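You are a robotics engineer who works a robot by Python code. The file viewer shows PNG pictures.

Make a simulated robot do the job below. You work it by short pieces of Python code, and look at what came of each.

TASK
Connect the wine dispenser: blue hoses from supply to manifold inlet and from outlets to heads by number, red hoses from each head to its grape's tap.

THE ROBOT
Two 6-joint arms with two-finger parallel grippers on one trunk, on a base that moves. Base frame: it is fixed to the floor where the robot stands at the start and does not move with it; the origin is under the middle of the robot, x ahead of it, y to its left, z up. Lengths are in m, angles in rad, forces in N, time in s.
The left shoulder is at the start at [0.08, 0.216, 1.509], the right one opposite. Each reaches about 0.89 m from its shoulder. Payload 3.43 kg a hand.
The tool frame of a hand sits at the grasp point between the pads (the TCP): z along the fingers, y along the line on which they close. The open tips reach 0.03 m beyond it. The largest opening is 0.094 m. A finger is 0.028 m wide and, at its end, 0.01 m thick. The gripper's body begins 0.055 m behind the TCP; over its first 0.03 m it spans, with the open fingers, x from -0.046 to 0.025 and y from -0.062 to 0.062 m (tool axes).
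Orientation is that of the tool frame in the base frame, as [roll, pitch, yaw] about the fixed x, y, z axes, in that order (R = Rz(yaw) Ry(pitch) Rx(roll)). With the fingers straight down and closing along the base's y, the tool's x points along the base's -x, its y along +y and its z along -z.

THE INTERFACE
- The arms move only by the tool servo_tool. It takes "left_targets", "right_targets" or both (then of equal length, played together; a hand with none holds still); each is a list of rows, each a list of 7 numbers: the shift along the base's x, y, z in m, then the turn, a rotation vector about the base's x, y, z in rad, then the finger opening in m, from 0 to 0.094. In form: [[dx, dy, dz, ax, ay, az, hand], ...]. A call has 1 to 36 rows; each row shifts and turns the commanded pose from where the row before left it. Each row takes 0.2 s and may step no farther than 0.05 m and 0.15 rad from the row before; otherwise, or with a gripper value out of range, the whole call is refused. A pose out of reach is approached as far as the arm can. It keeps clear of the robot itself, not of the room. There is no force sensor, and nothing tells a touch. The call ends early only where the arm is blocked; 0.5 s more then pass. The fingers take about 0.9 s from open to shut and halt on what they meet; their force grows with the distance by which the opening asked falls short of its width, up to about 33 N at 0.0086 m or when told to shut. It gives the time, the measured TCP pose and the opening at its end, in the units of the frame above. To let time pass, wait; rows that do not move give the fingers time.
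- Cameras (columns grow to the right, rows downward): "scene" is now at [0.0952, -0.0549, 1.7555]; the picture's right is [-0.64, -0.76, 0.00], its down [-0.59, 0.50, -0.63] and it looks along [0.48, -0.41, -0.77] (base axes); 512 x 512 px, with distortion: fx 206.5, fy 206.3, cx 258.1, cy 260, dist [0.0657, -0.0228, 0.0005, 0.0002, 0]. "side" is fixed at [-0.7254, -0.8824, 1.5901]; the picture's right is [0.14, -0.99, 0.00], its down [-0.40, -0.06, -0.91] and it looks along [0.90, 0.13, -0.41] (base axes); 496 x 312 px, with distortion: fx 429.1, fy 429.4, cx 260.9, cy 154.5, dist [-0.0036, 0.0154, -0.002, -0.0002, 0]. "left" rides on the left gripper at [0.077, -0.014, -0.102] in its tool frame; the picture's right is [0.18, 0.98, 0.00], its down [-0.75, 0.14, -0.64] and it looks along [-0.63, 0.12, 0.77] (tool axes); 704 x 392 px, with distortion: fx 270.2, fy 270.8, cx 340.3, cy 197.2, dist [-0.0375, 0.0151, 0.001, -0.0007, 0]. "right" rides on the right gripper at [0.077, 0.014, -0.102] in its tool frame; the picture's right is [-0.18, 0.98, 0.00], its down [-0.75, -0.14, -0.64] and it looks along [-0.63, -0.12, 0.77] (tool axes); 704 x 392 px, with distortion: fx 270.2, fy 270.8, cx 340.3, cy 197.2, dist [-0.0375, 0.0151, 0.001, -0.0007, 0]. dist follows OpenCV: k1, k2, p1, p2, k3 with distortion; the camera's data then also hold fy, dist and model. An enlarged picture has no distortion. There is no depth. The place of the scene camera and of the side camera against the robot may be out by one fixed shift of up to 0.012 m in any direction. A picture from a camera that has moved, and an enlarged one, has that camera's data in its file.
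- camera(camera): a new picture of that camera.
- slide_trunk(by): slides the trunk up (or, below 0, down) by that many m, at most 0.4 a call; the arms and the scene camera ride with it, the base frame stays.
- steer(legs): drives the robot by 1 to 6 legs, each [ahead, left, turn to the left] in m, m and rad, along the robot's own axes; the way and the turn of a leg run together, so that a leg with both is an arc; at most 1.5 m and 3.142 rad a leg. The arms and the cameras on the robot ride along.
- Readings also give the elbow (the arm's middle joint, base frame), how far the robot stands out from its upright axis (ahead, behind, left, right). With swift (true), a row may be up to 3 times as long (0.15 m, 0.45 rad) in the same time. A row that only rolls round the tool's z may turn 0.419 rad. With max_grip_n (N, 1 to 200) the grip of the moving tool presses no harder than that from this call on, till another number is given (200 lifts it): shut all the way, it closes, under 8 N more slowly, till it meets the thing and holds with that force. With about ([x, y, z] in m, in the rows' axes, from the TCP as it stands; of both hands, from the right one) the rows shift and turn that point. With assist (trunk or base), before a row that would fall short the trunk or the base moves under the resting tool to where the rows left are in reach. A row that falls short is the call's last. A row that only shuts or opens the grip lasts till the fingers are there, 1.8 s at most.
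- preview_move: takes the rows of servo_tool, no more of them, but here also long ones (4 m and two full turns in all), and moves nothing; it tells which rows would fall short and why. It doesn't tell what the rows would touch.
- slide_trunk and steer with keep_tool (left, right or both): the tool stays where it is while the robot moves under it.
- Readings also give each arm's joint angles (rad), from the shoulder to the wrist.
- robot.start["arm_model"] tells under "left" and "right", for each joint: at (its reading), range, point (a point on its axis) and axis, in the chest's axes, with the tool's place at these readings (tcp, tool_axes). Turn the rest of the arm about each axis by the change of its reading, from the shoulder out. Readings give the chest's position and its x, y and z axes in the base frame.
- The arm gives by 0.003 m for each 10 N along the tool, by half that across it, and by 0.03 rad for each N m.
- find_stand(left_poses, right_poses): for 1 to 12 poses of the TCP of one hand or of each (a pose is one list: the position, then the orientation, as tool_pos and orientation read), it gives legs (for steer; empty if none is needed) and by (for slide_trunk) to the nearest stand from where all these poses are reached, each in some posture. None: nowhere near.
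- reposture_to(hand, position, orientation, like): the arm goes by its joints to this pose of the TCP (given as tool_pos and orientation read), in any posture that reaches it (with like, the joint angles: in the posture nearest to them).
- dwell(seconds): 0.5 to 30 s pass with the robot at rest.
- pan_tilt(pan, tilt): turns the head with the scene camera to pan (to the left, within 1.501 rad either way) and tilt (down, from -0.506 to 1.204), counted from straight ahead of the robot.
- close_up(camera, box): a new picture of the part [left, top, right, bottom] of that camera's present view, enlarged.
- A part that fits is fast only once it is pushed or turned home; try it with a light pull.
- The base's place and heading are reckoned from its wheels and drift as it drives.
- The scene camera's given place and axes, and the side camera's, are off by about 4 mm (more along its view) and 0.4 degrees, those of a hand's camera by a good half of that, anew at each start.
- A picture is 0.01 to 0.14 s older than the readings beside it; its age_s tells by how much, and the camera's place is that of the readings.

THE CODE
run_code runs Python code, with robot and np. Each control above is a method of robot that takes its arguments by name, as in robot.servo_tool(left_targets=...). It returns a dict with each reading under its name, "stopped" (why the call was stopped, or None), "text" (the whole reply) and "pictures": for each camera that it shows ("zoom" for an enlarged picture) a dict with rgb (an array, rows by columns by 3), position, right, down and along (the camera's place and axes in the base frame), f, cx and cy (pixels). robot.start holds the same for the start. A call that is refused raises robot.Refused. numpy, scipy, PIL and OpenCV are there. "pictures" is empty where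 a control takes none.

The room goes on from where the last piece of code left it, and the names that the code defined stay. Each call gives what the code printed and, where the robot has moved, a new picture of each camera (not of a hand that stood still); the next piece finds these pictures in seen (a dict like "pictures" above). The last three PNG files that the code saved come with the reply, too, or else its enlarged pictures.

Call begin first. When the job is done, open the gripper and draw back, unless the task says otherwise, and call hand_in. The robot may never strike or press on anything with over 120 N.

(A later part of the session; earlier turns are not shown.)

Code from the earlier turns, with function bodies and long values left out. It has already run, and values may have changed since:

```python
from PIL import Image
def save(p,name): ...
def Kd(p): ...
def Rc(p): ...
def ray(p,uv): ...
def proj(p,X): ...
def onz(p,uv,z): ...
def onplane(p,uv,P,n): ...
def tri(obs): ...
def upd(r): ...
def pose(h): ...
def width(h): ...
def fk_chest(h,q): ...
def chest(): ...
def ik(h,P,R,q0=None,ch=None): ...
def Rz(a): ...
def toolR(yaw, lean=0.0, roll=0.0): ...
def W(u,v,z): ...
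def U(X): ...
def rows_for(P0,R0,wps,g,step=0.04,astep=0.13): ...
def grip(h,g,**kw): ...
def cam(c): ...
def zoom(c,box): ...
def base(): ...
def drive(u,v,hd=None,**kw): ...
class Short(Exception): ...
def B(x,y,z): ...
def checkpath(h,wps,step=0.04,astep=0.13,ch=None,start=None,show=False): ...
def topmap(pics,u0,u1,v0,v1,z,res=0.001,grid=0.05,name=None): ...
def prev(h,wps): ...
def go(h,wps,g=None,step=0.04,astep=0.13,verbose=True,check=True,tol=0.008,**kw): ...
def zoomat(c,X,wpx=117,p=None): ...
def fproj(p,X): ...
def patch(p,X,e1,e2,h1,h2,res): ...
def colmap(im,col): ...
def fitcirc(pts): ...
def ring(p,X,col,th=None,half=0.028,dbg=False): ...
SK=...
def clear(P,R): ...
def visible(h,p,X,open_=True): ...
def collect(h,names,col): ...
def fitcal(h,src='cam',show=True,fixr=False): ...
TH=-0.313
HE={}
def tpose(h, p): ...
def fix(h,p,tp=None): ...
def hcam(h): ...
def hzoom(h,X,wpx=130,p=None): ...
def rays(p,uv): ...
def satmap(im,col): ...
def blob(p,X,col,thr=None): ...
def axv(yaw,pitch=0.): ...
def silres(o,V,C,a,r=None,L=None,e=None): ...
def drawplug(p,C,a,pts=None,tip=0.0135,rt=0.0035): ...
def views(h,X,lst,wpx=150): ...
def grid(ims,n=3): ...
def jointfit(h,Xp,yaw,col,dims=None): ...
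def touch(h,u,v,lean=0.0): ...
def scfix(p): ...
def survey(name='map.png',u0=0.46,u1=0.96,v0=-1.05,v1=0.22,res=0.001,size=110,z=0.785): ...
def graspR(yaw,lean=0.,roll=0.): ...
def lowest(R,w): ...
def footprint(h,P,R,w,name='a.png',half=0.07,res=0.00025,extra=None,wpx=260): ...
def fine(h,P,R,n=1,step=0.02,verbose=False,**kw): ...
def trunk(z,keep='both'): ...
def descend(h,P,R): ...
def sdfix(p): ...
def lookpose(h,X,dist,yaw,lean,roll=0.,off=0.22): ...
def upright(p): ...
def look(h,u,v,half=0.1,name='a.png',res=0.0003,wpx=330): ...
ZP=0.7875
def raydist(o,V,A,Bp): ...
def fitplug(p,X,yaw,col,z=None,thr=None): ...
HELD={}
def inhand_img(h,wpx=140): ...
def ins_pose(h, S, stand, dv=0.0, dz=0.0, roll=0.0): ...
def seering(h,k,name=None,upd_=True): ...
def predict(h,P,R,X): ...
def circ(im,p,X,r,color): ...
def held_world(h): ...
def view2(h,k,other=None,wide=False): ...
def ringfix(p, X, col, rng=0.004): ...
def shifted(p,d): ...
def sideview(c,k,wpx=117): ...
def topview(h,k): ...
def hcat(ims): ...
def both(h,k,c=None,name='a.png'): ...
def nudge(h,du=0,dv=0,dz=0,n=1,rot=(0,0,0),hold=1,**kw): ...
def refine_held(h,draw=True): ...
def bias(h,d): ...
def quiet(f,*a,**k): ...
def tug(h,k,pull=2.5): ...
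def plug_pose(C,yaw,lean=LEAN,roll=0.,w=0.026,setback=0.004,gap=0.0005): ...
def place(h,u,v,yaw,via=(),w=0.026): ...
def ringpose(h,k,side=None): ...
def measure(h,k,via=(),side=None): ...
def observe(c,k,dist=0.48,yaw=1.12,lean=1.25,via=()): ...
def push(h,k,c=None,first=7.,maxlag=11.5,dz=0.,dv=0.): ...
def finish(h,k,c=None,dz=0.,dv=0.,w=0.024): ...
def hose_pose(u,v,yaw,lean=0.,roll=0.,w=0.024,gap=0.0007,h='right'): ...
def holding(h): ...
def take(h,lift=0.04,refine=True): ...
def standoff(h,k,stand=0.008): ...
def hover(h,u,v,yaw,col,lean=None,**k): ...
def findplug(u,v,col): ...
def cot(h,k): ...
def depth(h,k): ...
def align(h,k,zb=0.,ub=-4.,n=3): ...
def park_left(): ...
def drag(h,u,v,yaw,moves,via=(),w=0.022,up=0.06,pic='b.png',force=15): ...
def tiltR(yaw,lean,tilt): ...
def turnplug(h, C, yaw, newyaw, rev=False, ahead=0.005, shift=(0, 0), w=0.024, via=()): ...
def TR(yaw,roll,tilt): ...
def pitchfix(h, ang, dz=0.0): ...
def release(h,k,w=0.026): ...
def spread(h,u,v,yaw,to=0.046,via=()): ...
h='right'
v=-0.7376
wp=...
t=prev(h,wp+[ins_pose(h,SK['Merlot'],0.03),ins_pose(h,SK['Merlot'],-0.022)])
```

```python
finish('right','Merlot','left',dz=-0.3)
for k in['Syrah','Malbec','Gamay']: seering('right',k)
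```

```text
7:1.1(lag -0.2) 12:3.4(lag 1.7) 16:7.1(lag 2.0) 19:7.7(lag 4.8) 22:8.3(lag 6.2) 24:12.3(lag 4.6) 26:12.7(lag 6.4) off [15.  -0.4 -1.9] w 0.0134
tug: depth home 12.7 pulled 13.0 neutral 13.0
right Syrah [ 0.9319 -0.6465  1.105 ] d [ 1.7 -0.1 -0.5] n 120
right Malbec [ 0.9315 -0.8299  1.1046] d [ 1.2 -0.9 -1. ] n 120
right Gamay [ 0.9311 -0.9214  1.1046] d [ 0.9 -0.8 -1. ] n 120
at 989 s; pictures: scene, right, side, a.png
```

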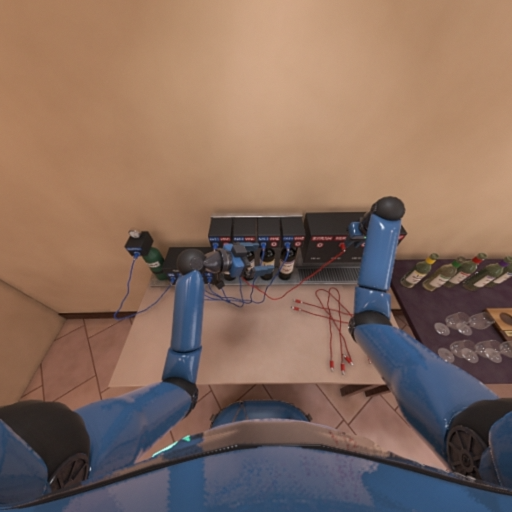

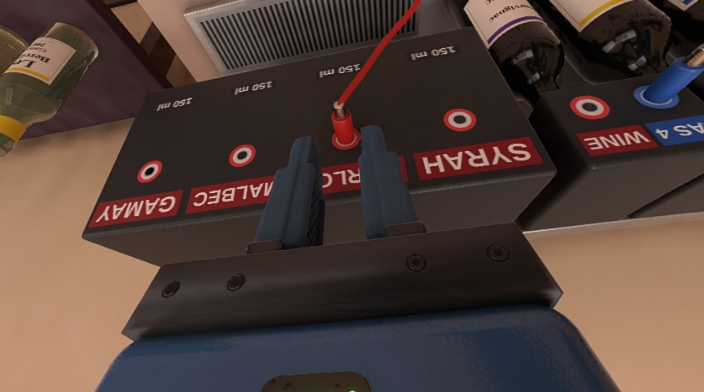

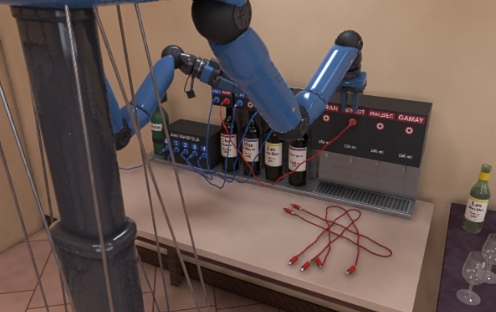

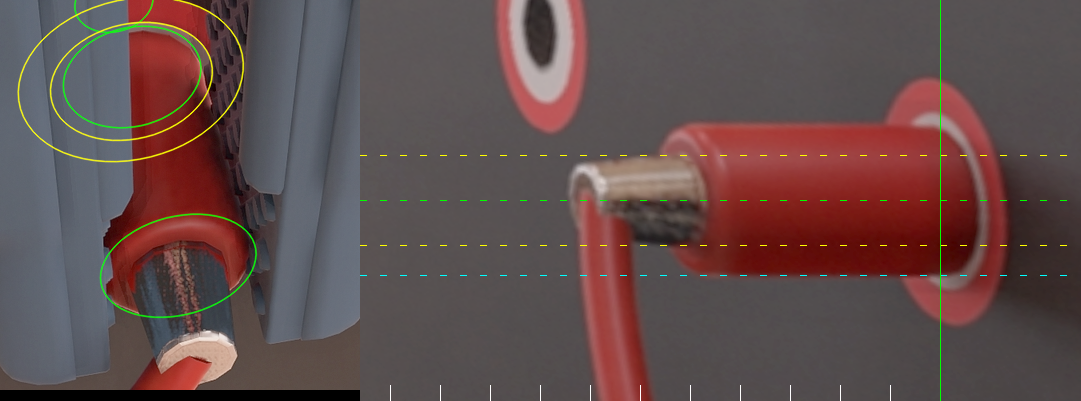

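```python
SK['Syrah']=W(0.9315,-0.6466,1.105);SK['Malbec']=W(0.9315,-0.8299,1.1046);SK['Gamay']=W(0.9312,-0.9214,1.1046)
print([(j.get('range')) for j in robot.start['arm_model']['right']['joints']] if 'joints' in robot.start['arm_model']['right'] else robot.start['arm_model']['right'])
go('left',[(W(0.66,-0.1,1.2),graspR(-0.5,0.9)),(W(0.60,0.08,1.05),graspR(0,0.5))])
go('right',[(W(0.76,-0.78,1.17),graspR(0,0.6)),(W(0.68,-0.84,1.0),graspR(0,0.2))])
P,R=plug_pose(W(0.58,-0.86,ZP),TH-3.38,0.15,0,0.026)
via=[(W(0.62,-0.86,0.92),graspR(-1.2,0.1)),(W(0.60,-0.86,0.88),graspR(-2.4,0.15))]
print(prev('right',via+[(P+[0,0,0.045],R),(P,R)]))
```

```text
{'at': [0.60982, -0.10838, 0.0, 1.98584, 0.00017, -1.87745, -0.60895], 'range': [[-1.8675, 1.8675], [-1.15192, 2.16421], [0.0, 0.0], [0.03491, 2.56563], [-2.86234, 2.86234], [-2.00713, 2.00713], [-3.00197, 3.00197]], 'point': [[0.0796, -0.2154, 0.1021], [0.0797, -0.2155, 0.0003], [0.07, -0.2087, -0.1078], [0.0778, -0.2141, -0.3641], [0.1663, -0.276, -0.3686], [0.3351, -0.3939, -0.3034], [0.3351, -0.3939, -0.3734]], 'axis': [[0.0002, -0.0001, -1.0], [-0.5727, -0.8198, 0.0], [0.0, 0.0, 0.0], [-0.5727, -0.8198, 0.0], [0.7814, -0.5459, 0.3022], [-0.5726, -0.8198, -0.0002], [0.0004, 0.0, -1.0]], 'slides': [False, False, False, False, False, False, False], 'tcp': [0.3352, -0.3939, -0.5084], 'tool_axes': [[-1.0, 0.0007, -0.0004], [0.0007, 1.0, 0.0], [0.0004, 0.0, -1.0]]}
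left at [0.5972 0.0806 1.0478] err [-2.8  0.6 -2.2] ang [-0.001 -0.002 -0.004] w 0.0933 q [0.946, -0.059, 0.0, 2.021, 0.403, -1.644, -0.853]
right at [ 0.6788 -0.8404  1.0002] err [-1.2 -0.4  0.2] ang [-0.003  0.002 -0.004] w 0.0245 q [0.6, 0.138, 0.0, 1.705, 0.11, -1.676, -0.579]
None
at 995 s; pictures: scene, right, left, side
```

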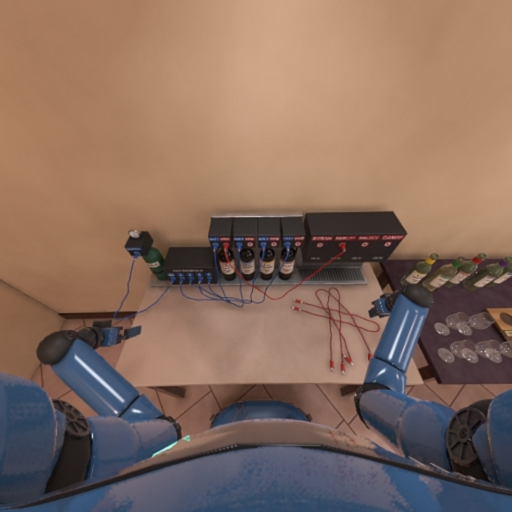

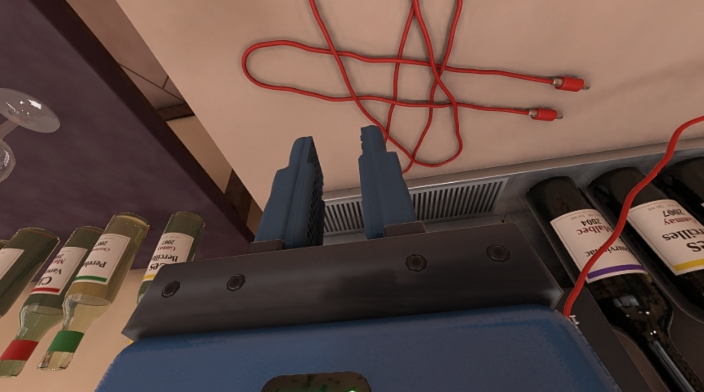

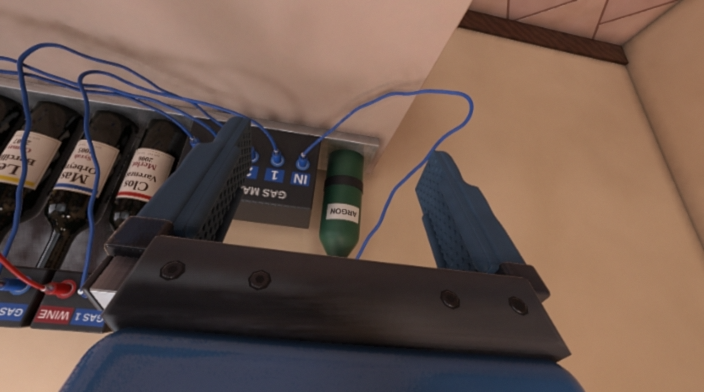

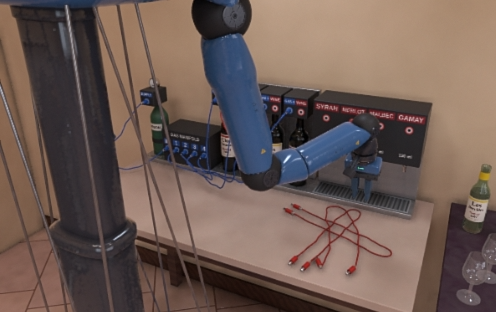

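```python
hover('right',0.578,-0.860,-3.40,'r',via=via)
```

```text
plug [ 0.5753 -0.8583  0.7875] -3.473 med 0.053 reach None c [-0.0055  0.      0.0259]
at 1001 s; pictures: scene, right, side, a.png
```

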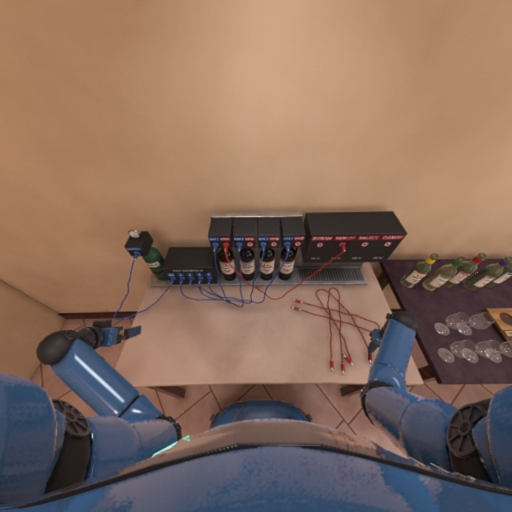

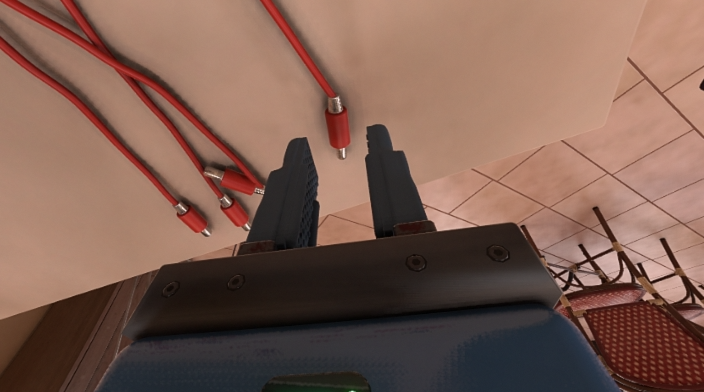

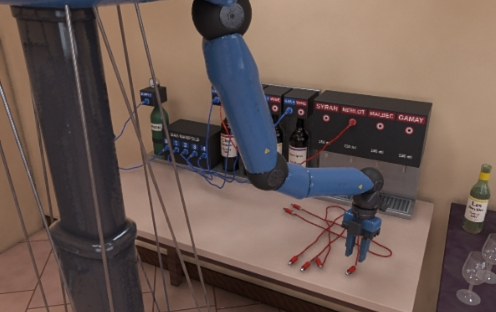

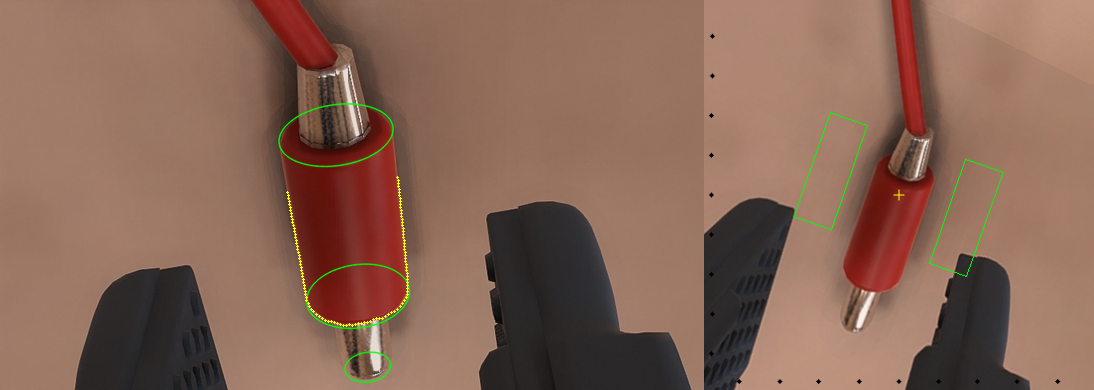

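```python
h='right';take(h)
wp=[(W(0.62,-0.85,0.92),graspR(-2.4,0.15)),(W(0.67,-0.83,1.02),tiltR(-1.3,0.15,0.2)),(W(0.71,-0.80,1.12),tiltR(-0.4,0.15,0.45)),(W(0.73,-0.76,1.27),graspR(0,0.95))]
go(h,wp,step=0.025,astep=0.12);holding(h)
z=zoomat('side',W(0.72,-0.75,0.9),200);Image.fromarray(z['rgb']).save('a.png')
```

```text
grasp err [ 1.  -0.8 -1.3]
width 0.0135 c [-0.0072  0.      0.0251] lean 0.145
held shift y,up mm 0.56 -0.05 res 0.04
held shift y,up mm -0.12 -0.07 res 0.03
right at [ 0.7326 -0.7607  1.2689] err [ 2.6 -0.7 -1.1] ang [-0.003  0.002 -0.002] w 0.0135 q [0.517, 0.131, 0.0, 2.395, 0.412, -1.639, -0.293]
at 1014 s; pictures: scene, right, side, b.png, a.png
```

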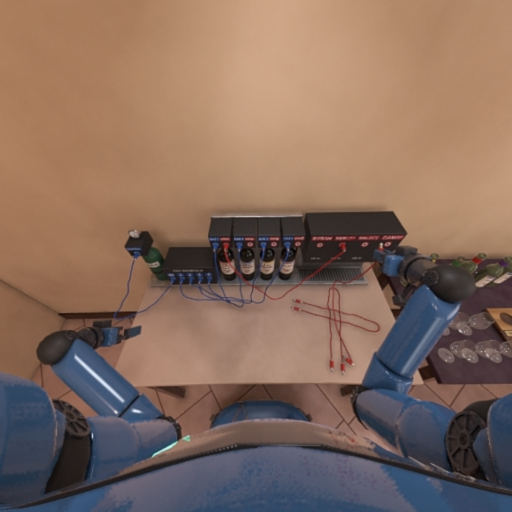

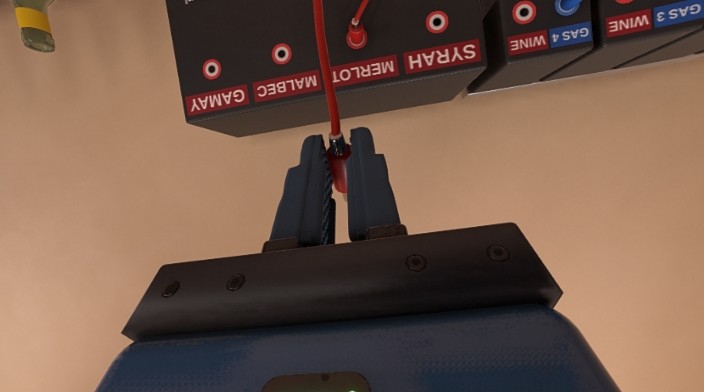

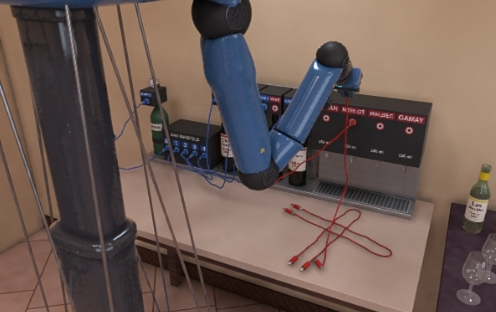

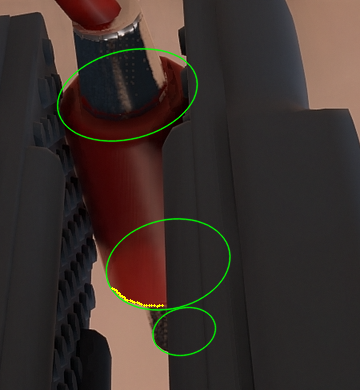

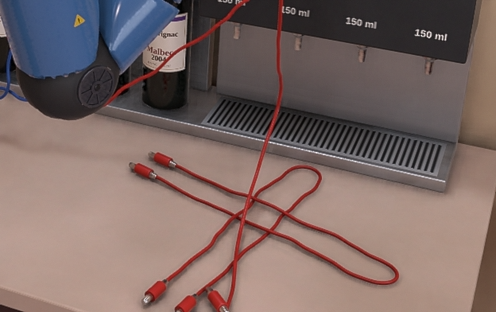

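```python
for top in[1.66,1.70]:
  for ln in[1.5,1.7]:
    wp=[(W(0.72,-0.76,1.42),graspR(0,1.3)),(W(0.68,-0.76,top),graspR(0,ln)),(W(0.68,-0.57,top),graspR(0.1,ln)),(W(0.67,-0.52,1.58),graspR(0.2,ln)),(W(0.68,-0.27,1.36),graspR(0.4,1.2)),(W(0.76,-0.30,1.24),graspR(0.1,0.8)),(W(0.84,-0.354,1.16),graspR(0,0.3)),ins_pose(h,SK['w2'],0.03),ins_pose(h,SK['w2'],-0.022)]
    print(top,ln,prev(h,wp))
```

```text
1.66 1.5 right hand would fall short: row 1, 2, 3, 4, 5, 6, 7 (row 1: joint 3 at its end (1 is at the shoulder); short by 0.02 m and 0.052 rad; another posture of the arm reaches the last pose; with assist the robot looks for a place from which the rows are in reach)
1.66 1.7 right hand would fall short: row 1, 2, 3, 4, 5, 6, 7 (row 1: joint 3 at its end (1 is at the shoulder); short by 0.02 m and 0.052 rad; another posture of the arm reaches the last pose; with assist the robot looks for a place from which the rows are in reach)
1.7 1.5 right hand would fall short: row 1, 2, 3, 4, 5, 6, 7 (row 1: joint 3 at its end (1 is at the shoulder); short by 0.02 m and 0.052 rad; another posture of the arm reaches the last pose; with assist the robot looks for a place from which the rows are in reach)
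1.7 1.7 right hand would fall short: row 1, 2, 3, 4, 5, 6, 7 (row 1: joint 3 at its end (1 is at the shoulder); short by 0.02 m and 0.052 rad; another posture of the arm reaches the last pose; with assist the robot looks for a place from which the rows are in reach)
at 1014 s; pictures: scene, side
```

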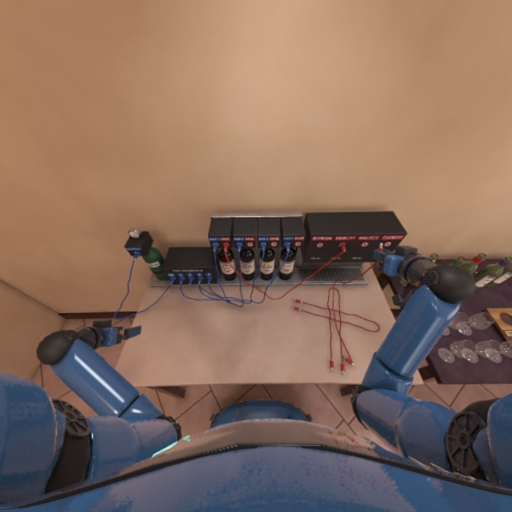

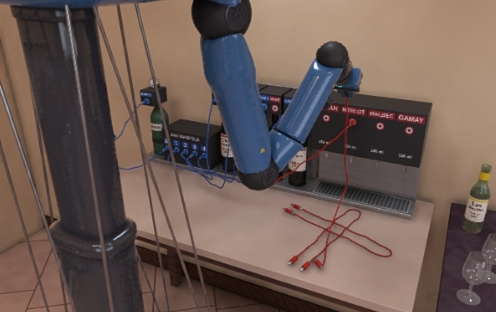

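```python
tail=[(W(0.76,-0.30,1.24),graspR(0.1,0.8)),(W(0.84,-0.354,1.16),graspR(0,0.3)),ins_pose(h,SK['w2'],0.03),ins_pose(h,SK['w2'],-0.022)]
for uu,ln,yw in[(0.78,1.4,0),(0.76,1.2,0),(0.74,1.2,0.0),(0.74,1.4,0.5),(0.72,1.2,0.5),(0.72,1.4,0.9)]:
    wp=[(W(uu+0.02,-0.76,1.42),graspR(yw/2,1.1)),(W(uu,-0.74,1.66),graspR(yw,ln)),(W(uu,-0.55,1.66),graspR(yw,ln)),(W(uu,-0.50,1.58),graspR(yw,ln)),(W(uu-0.02,-0.25,1.36),graspR(0.4,1.1))]+tail
    print(uu,ln,yw,prev(h,wp))
```

```text
0.78 1.4 0 right hand would fall short: row 3, 4 (row 3: joint 5 at its end (1 is at the shoulder); short by 0.154 m and 0.0 rad; another posture of the arm reaches the last pose; with assist the robot looks for a place from which the rows are in reach)
0.76 1.2 0 right hand would fall short: row 2, 3, 4, 5 (row 2: joint 5 at its end (1 is at the shoulder); short by 0.154 m and 0.052 rad; another posture of the arm reaches the last pose; with assist the robot looks for a place from which the rows are in reach)
0.74 1.2 0.0 right hand would fall short: row 2, 3, 4, 5, 6 (row 2: joint 5 at its end (1 is at the shoulder); short by 0.176 m and 0.052 rad; another posture of the arm reaches the last pose; with assist the robot looks for a place from which the rows are in reach)
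0.74 1.4 0.5 right hand would fall short: row 3, 4 (row 3: joint 5 at its end (1 is at the shoulder); short by 0.013 m and 0.017 rad; another posture of the arm reaches the last pose; with assist the robot looks for a place from which the rows are in reach)
0.72 1.2 0.5 right hand would fall short: row 3, 4, 5, 6, 7, 8 (row 3: joint 5 at its end (1 is at the shoulder); short by 0.156 m and 0.017 rad; another posture of the arm reaches the last pose; with assist the robot looks for a place from which the rows are in reach)
0.72 1.4 0.9 None
at 1014 s; pictures: scene, side
```

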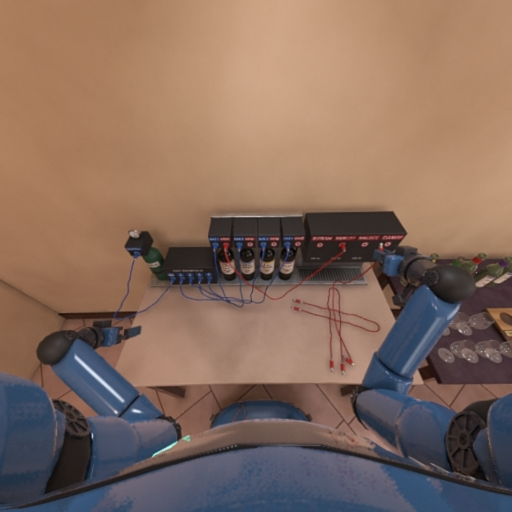

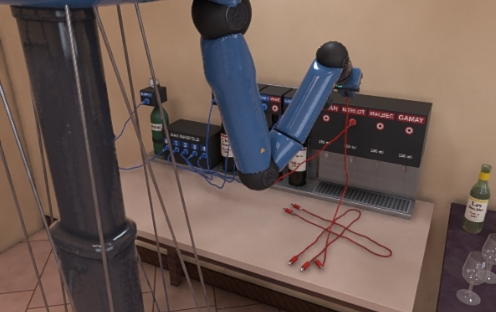

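```python
go(h,[(W(0.74,-0.76,1.42),graspR(0.45,1.1)),(W(0.72,-0.74,1.66),graspR(0.9,1.4))],step=0.02,astep=0.08);holding(h)
upd(robot.dwell(seconds=1.0))
z=zoomat('side',W(0.70,-0.72,0.85),150);Image.fromarray(z['rgb']).save('a.png')
```

```text
right at [ 0.7183 -0.7409  1.6614] err [-1.7 -0.9  1.4] ang [ 0.004 -0.003  0.005] w 0.0135 q [0.785, 1.126, 0.0, 1.934, 1.679, -1.745, -0.08]
at 1020 s; pictures: scene, right, side, a.png
```

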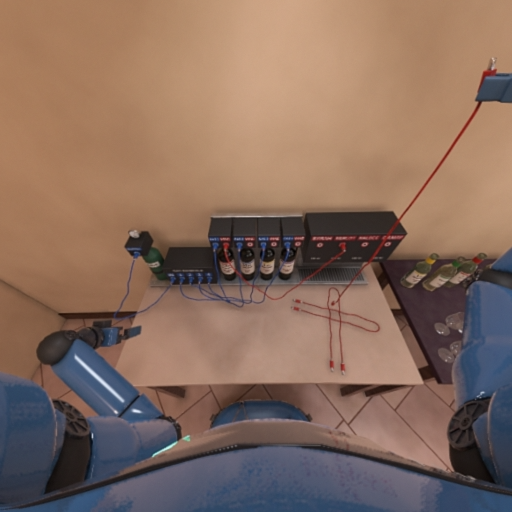

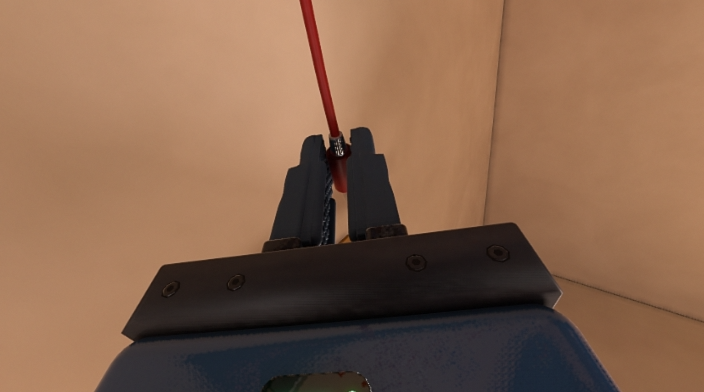

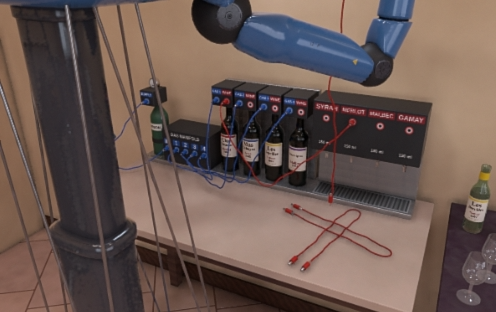

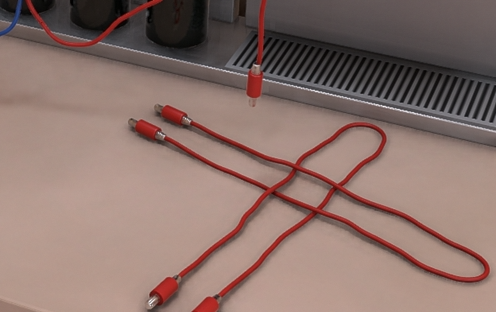

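```python
P,R=pose(h);C=P+R@HELD[h]['c'];print(U(C))
zs=sdfix(zoomat('side',W(0.73,-0.71,0.87),80));zc=scfix(zoomat('scene',W(0.73,-0.71,0.87),80))
Image.fromarray(hcat([zs['rgb'],zc['rgb']])).save('a.png');print(zs['rgb'].shape,zc['rgb'].shape)
```

```text
[ 0.7344 -0.7203  1.6639]
(312, 496, 3) (512, 512, 3)
at 1024 s; pictures: a.png
```

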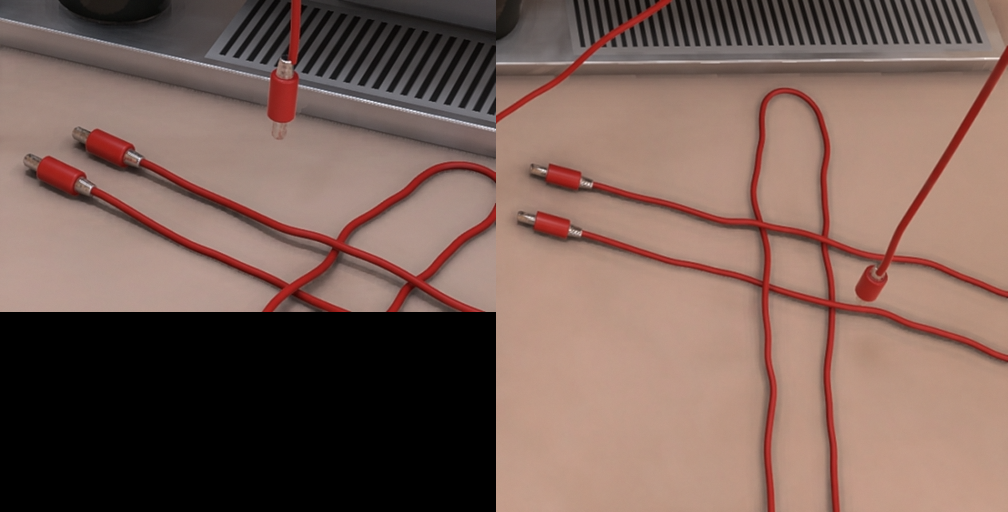

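```python
o,d=ray(zs,(283,97));uo,ud=U(o),U(d);print(uo+ud*(0.734-uo[0])/ud[0])
wp1=[(W(0.70,-0.66,1.63),graspR(0.9,1.4)),(W(0.67,-0.60,1.585),graspR(0.9,1.4))]
wp2=[(W(0.66,-0.50,1.50),graspR(0.9,1.4)),(W(0.66,-0.30,1.33),graspR(0.7,1.1)),(W(0.70,-0.26,1.26),graspR(0.4,0.9))]
tail=[(W(0.77,-0.31,1.22),graspR(0.1,0.7)),(W(0.84,-0.354,1.16),graspR(0,0.3)),ins_pose(h,SK['w2'],0.03),ins_pose(h,SK['w2'],-0.022)]
t=prev(h,wp1+wp2+tail);print(t)
if t is None:
    go(h,wp1,step=0.012,astep=0.08);upd(robot.dwell(seconds=4.0))
    go(h,wp2,step=0.02,astep=0.08);holding(h)
```

```text
[ 0.734  -0.7182  0.9091]
right hand would fall short: row 3, 4, 5, 6, 7 (row 3: joint 3 at its end (1 is at the shoulder); short by 0.075 m and 0.0 rad; another posture of the arm reaches the last pose; with assist the robot looks for a place from which the rows are in reach)
at 1027 s; pictures: scene, side
```

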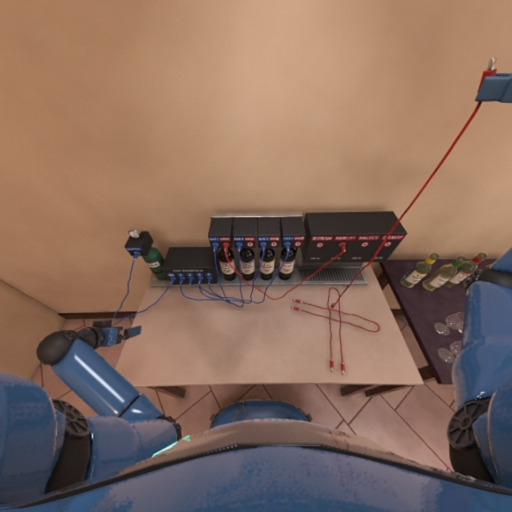

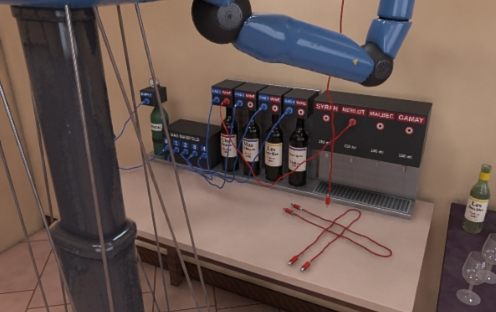

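```python
for uu,yw,ln in[(0.68,1.3,1.4),(0.70,1.3,1.4),(0.70,1.2,1.3),(0.72,1.1,1.4),(0.72,0.9,1.4)]:
    wp1=[(W(uu+0.01,-0.66,1.63),graspR(yw,ln)),(W(uu,-0.60,1.585),graspR(yw,ln))]
    wp2=[(W(uu,-0.50,1.50),graspR(yw,ln)),(W(uu,-0.30,1.33),graspR(yw-0.2,1.1)),(W(0.72,-0.26,1.26),graspR(0.5,0.9))]
    t=prev(h,wp1+wp2+tail);print(uu,yw,ln,t)
    if t is None: break
if t is None:
    go(h,wp1,step=0.012,astep=0.08);upd(robot.dwell(seconds=4.0))
    go(h,wp2,step=0.02,astep=0.08);holding(h)
```

```text
0.68 1.3 1.4 None
right at [ 0.6802 -0.5987  1.5861] err [0.2 1.3 1.1] ang [-0.    -0.002 -0.005] w 0.0134 q [0.517, 0.89, 0.0, 2.178, 1.801, -1.759, -0.075]
right at [ 0.7213 -0.2599  1.2591] err [ 1.3  0.1 -0.9] ang [0.001 0.004 0.001] w 0.0134 q [-0.791, 0.321, 0.0, 2.1, -0.222, -1.546, 0.19]
at 1044 s; pictures: scene, right, side
```

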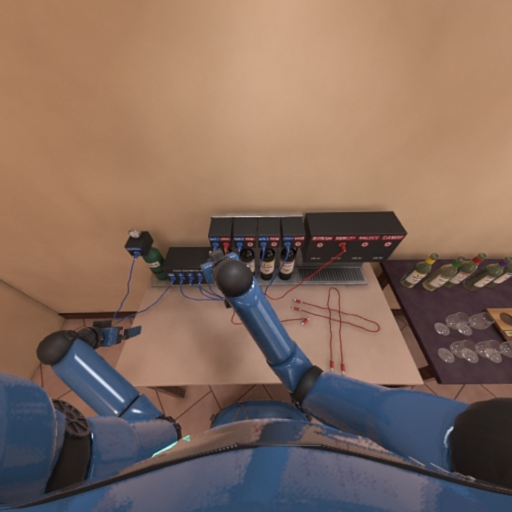

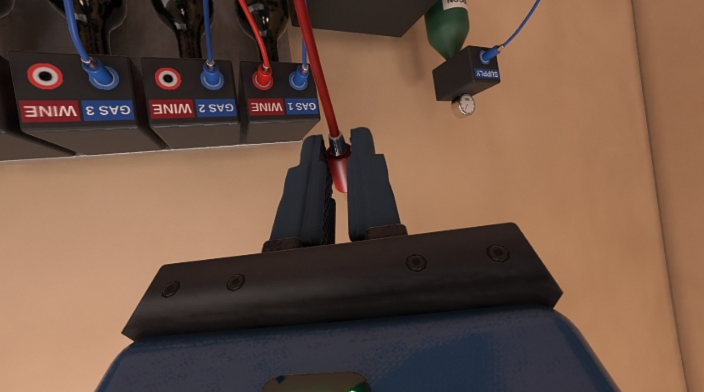

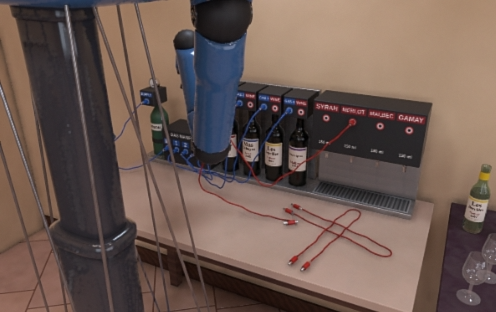

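```python
go(h,tail[:2],step=0.025,astep=0.1)
standoff(h,'w2')
observe('left','w2',dist=0.52,yaw=-1.12,lean=1.05,via=[(W(0.66,0.08,1.2),graspR(-0.5,0.9))])
both(h,'w2','left')
```

```text
right at [ 0.8404 -0.354   1.159 ] err [ 0.4 -0.  -1. ] ang [ 0.009 -0.003 -0.001] w 0.0135 q [-0.501, 0.621, 0.0, 1.459, -0.141, -1.808, 0.45]
fine err [-0.3  0.6  0.3] [0.008 0.003 0.007]
observer [ 0.7614 -0.0149  1.2848] [0.093 0.46 ]
Traceback (most recent call last):
  File "code138", line 3, in <module>
    observe('left','w2',dist=0.52,yaw=-1.12,lean=1.05,via=[(W(0.66,0.08,1.2),graspR(-0.5,0.9))])
    ~~~~~~~^^^^^^^^^^^^^^^^^^^^^^^^^^^^^^^^^^^^^^^^^^^^^^^^^^^^^^^^^^^^^^^^^^^^^^^^^^^^^^^^^^^^^
  File "code68", line 13, in observe
    go(c,list(via)+[(Pl,Rl)],g=0.094,verbose=False)
    ~~^^^^^^^^^^^^^^^^^^^^^^^^^^^^^^^^^^^^^^^^^^^^^
  File "code11", line 9, in go
    if t: raise Short(t)
          ^^^^^^^^^^^^^^
Short: left hand would fall short: row 2 (row 2: joint 5 at its end (1 is at the shoulder); short by 0.075 m and 0.314 rad; no clear posture reaches the last pose from here; it does with the base 0.0 m ahead and 0.1 to the left; it does with the tool turned by [0.017, -0.122, 0.227] rad about the base axes; with assist the robot looks for a place from which the rows are in reach)
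at 1049 s; pictures: scene, right, side
```

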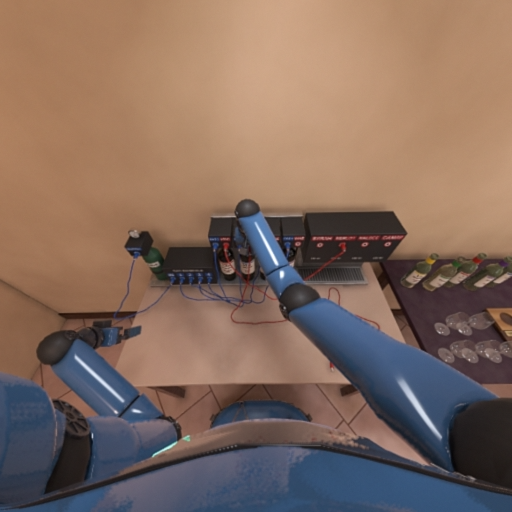

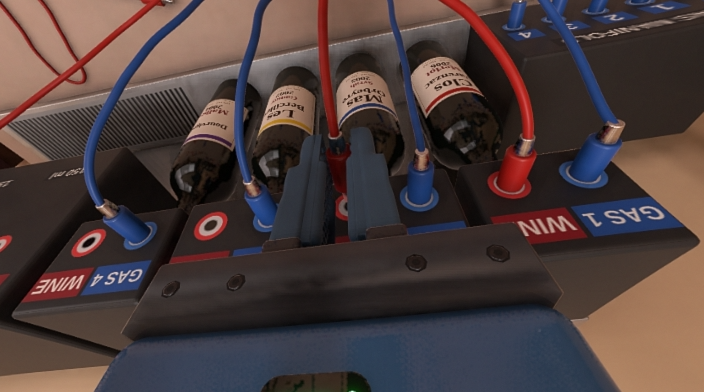

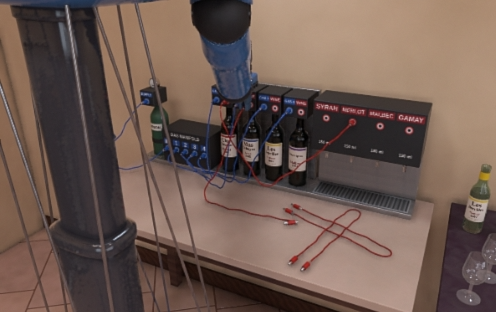

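```python
def observe2(c,k,dist,az,el,hyaws,leans,via=()):
    X=SK[k]-W(0.02,0,0);d=W(np.cos(az)*np.cos(el),np.sin(az)*np.cos(el),-np.sin(el));cp=X-dist*d
    for hy in hyaws:
        for ln in leans:
            R=graspR(hy,ln);P=cp-R@HE[c]['mt'];cl=clear(P,R)
            if cl[0]<0.03: continue
            t=prev(c,list(via)+[(P,R)])
            if t is None:
                print('observer',U(P),hy,ln,np.round(cl,3));go(c,list(via)+[(P,R)],g=0.094,verbose=False);return
    raise Short('no observer pose')
observe2('left','w2',0.46,-1.12,0.28,[-0.8,-0.6,-0.45],[1.1,1.25],via=[(W(0.68,0.06,1.2),graspR(-0.3,0.9))])
both(h,'w2','left')
```

```text
observer [ 0.815  -0.0363  1.2642] -0.8 1.1 [0.042 0.434]
right ring shift [ 0.  -0.6 -1.1] score 26.2 tip-ring mm [-9.1  1.   1.4]
left ring shift [-0.   3.1 -1.3] score 66.1
at 1051 s; pictures: scene, left, side, a.png
```

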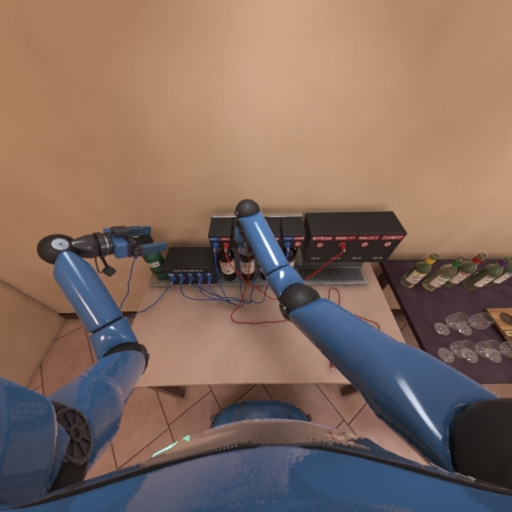

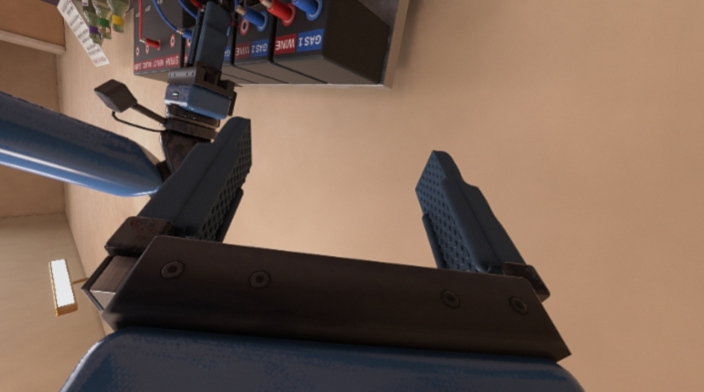

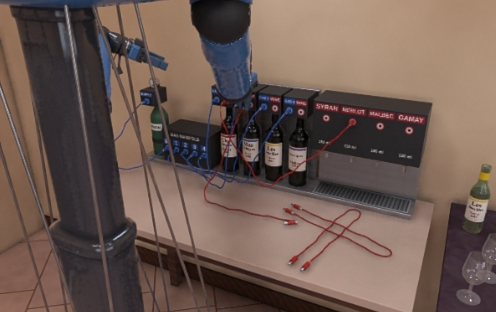

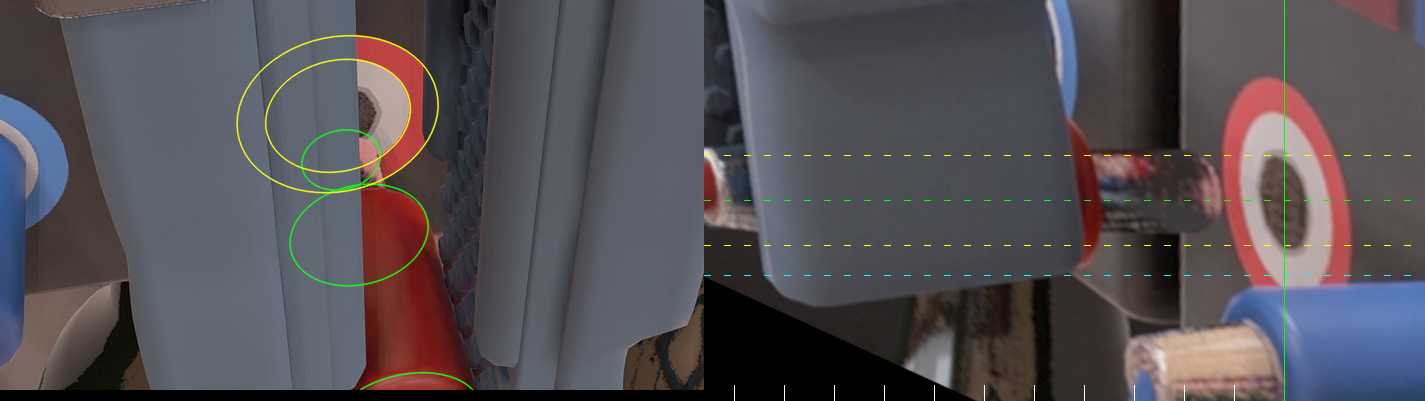

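```python
align(h,'w2',zb=0.1)
both(h,'w2','left')
```

```text
align (-9.1 1.0 1.2) (-3.8 -1.2 0.5) (-3.6 0.2 -0.7) (-3.4 0.7 -0.3)
right ring shift [-0.   0.2  0.2] score 25.4 tip-ring mm [-2.8  0.7 -0.8]
left ring shift [ 0.   1.  -1.2] score 58.2
at 1053 s; pictures: scene, right, side, a.png
```

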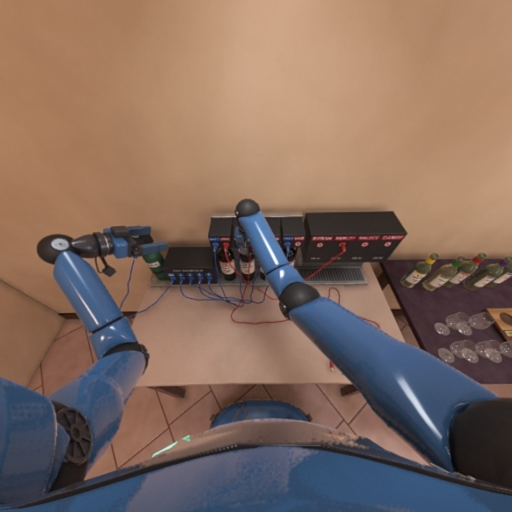

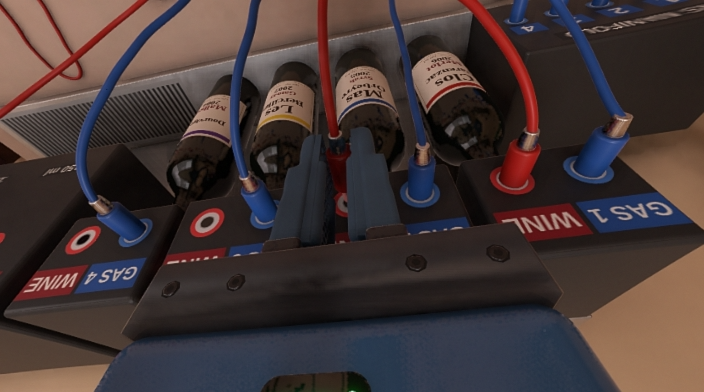

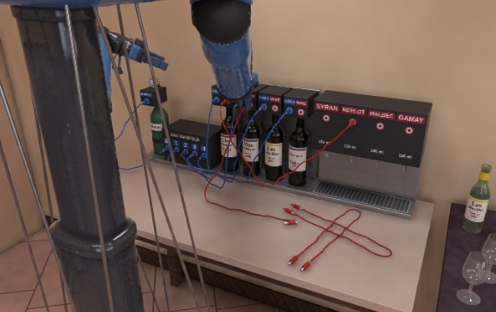

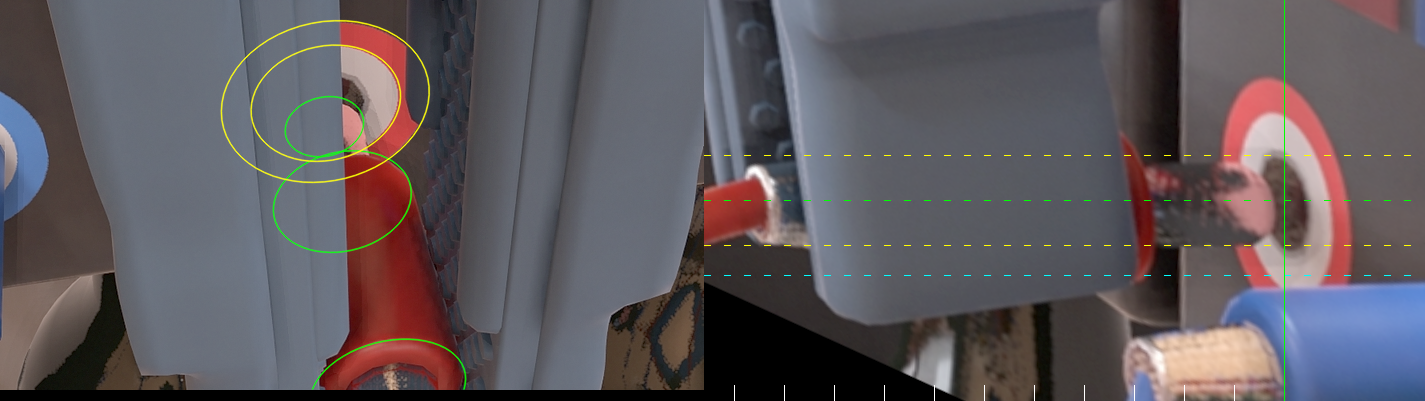

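```python
finish('right','w2','left',dz=0.2,dv=-0.4)
```

```text
7:1.9(lag 0.5) 12:6.8(lag 0.3) 16:8.0(lag 3.9) 19:8.8(lag 5.6) 22:12.7(lag 4.8) 24:13.0(lag 6.5) off [13.6  0.2 -0.5] w 0.0134
tug: depth home 13.0 pulled 13.0 neutral 13.0
at 1062 s; pictures: scene, right, side, a.png
```

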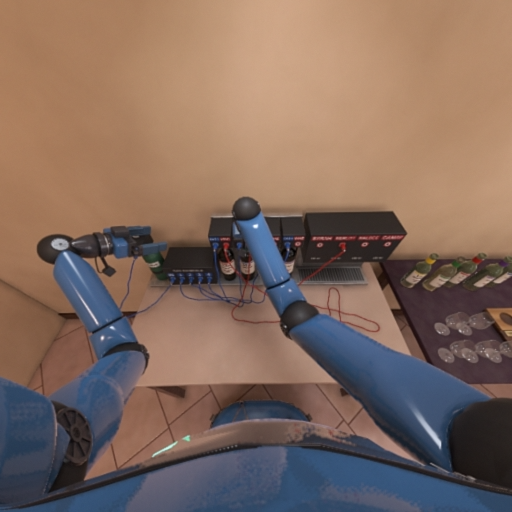

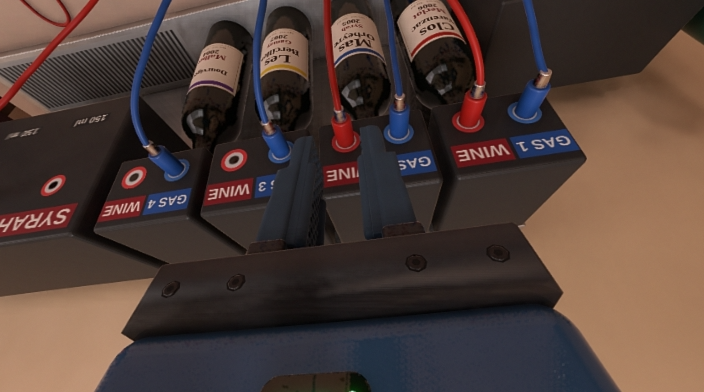

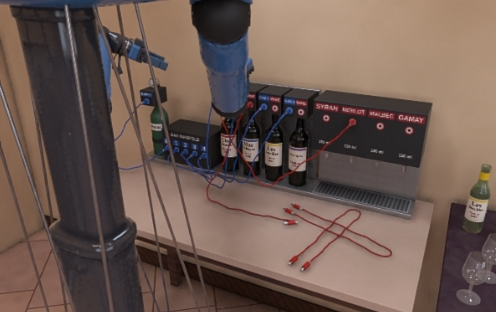

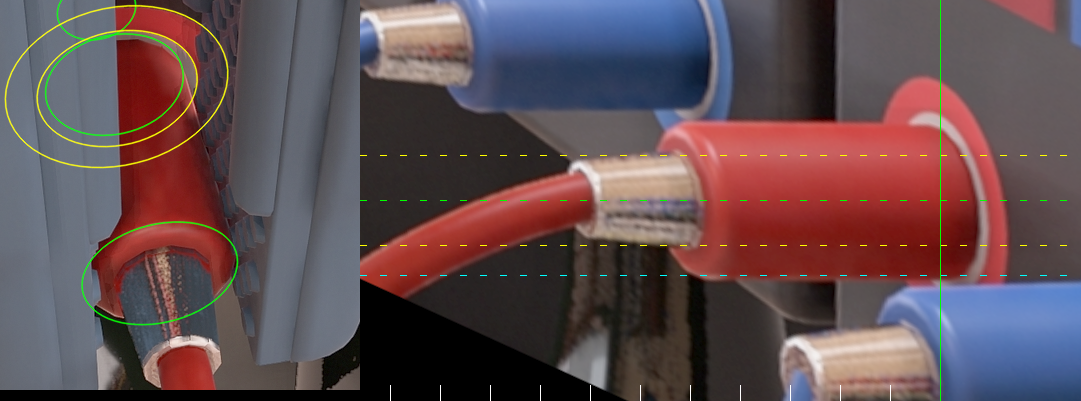

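```python
for k in['w3','w4']: seering('right',k)
go('right',[(W(0.76,-0.45,1.17),graspR(0,0.6)),(W(0.68,-0.56,1.0),graspR(-0.5,0.2)),(W(0.70,-0.59,0.90),graspR(-1.1,0.15))])
look('right',0.72,-0.60,0.08)
```

```text
right w3 [ 0.9294 -0.4526  1.1144] d [-0.2  0.9  0.3] n 120
right w4 [ 0.929  -0.552   1.1144] d [-1.1  1.2  0.7] n 120
right at [ 0.7025 -0.5919  0.9   ] err [ 2.5 -1.9  0. ] ang [ 0.002  0.001 -0.001] w 0.0232 q [-0.127, 0.086, 0.0, 1.459, -0.14, -1.497, 1.234]
at 1066 s; pictures: scene, right, side, a.png
```

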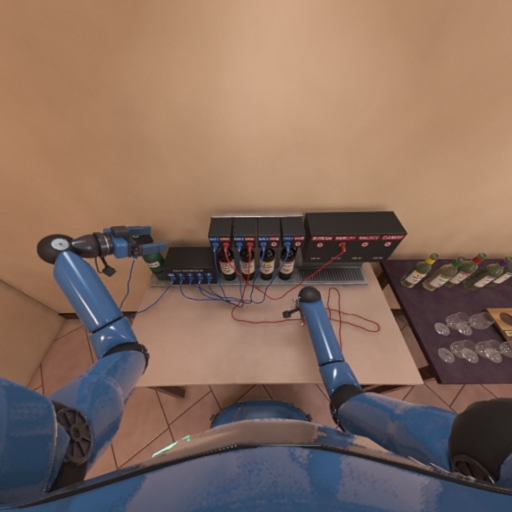

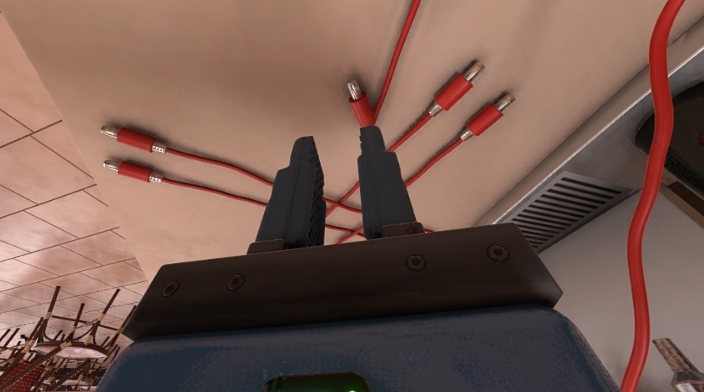

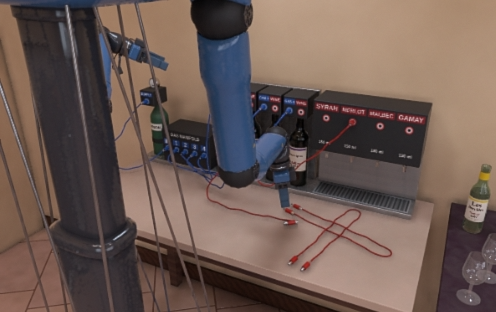

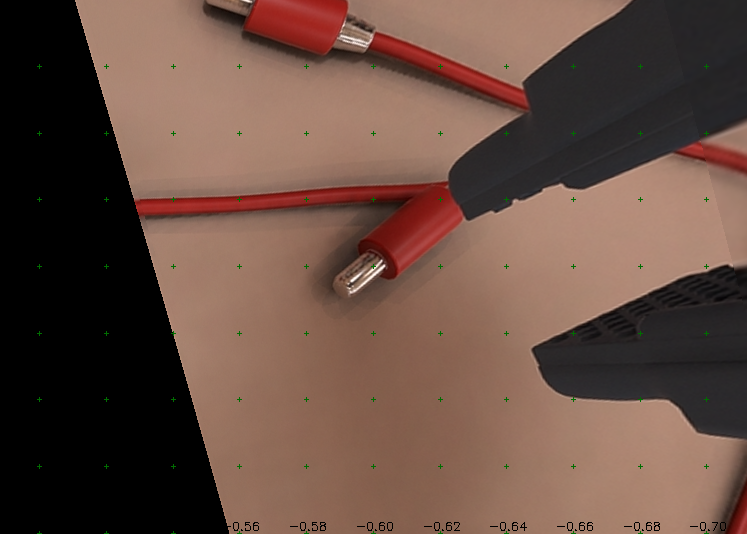

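```python
def relay(h,u,v,yaw,u2,v2,yaw2,head,w=0.024,via=(),lift=0.115):
    Pg,Rg=hose_pose(u,v,yaw,w=w,h=h,gap=0.0004)
    go(h,list(via)+[(Pg+[0,0,0.05],Rg)],g=w,verbose=False)
    footprint(h,Pg,Rg,w,name='b.png')
    descend(h,Pg,Rg);grip(h,0.0,max_grip_n=15);print('width',width(h))
    if not 0.002<width(h)<0.007: grip(h,w);go(h,[(Pg+[0,0,0.05],Rg)],verbose=False);raise Short('hose not held')
    Pe,Re=hose_pose(u2,v2,yaw2,w=0.03,h=h,gap=0.003);d=W(np.cos(head),np.sin(head),0)
    go(h,[(Pg+[0,0,lift],Rg),(Pe+0.078*d+[0,0,0.112],Re)],step=0.015,astep=0.08,verbose=False)
    upd(robot.dwell(seconds=1.0))
    go(h,[(Pe+0.067*d+[0,0,0.082],None),(Pe+0.022*d+[0,0,0.042],None),(Pe,Re)],step=0.012,verbose=False)
    grip(h,0.03);go(h,[(Pe+[0,0,0.07],Re)],step=0.02,verbose=False)
relay('right',0.7393,-0.560,-1.52,0.66,-0.44,-1.6,-1.2)
go('right',[(W(0.655,-0.51,0.90),graspR(-1.2,0.15))]);look('right',0.66,-0.53,0.08)
```

```text
fine err [ 1.2 -0.3  1.2] [-0.    -0.002 -0.002]
width 0.0044
right at [ 0.6568 -0.5098  0.8991] err [ 1.8  0.2 -0.9] ang [-0.004 -0.002 -0.004] w 0.0302 q [-0.377, 0.023, 0.0, 1.531, -0.154, -1.553, 1.583]
at 1082 s; pictures: scene, right, side, b.png, a.png
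```

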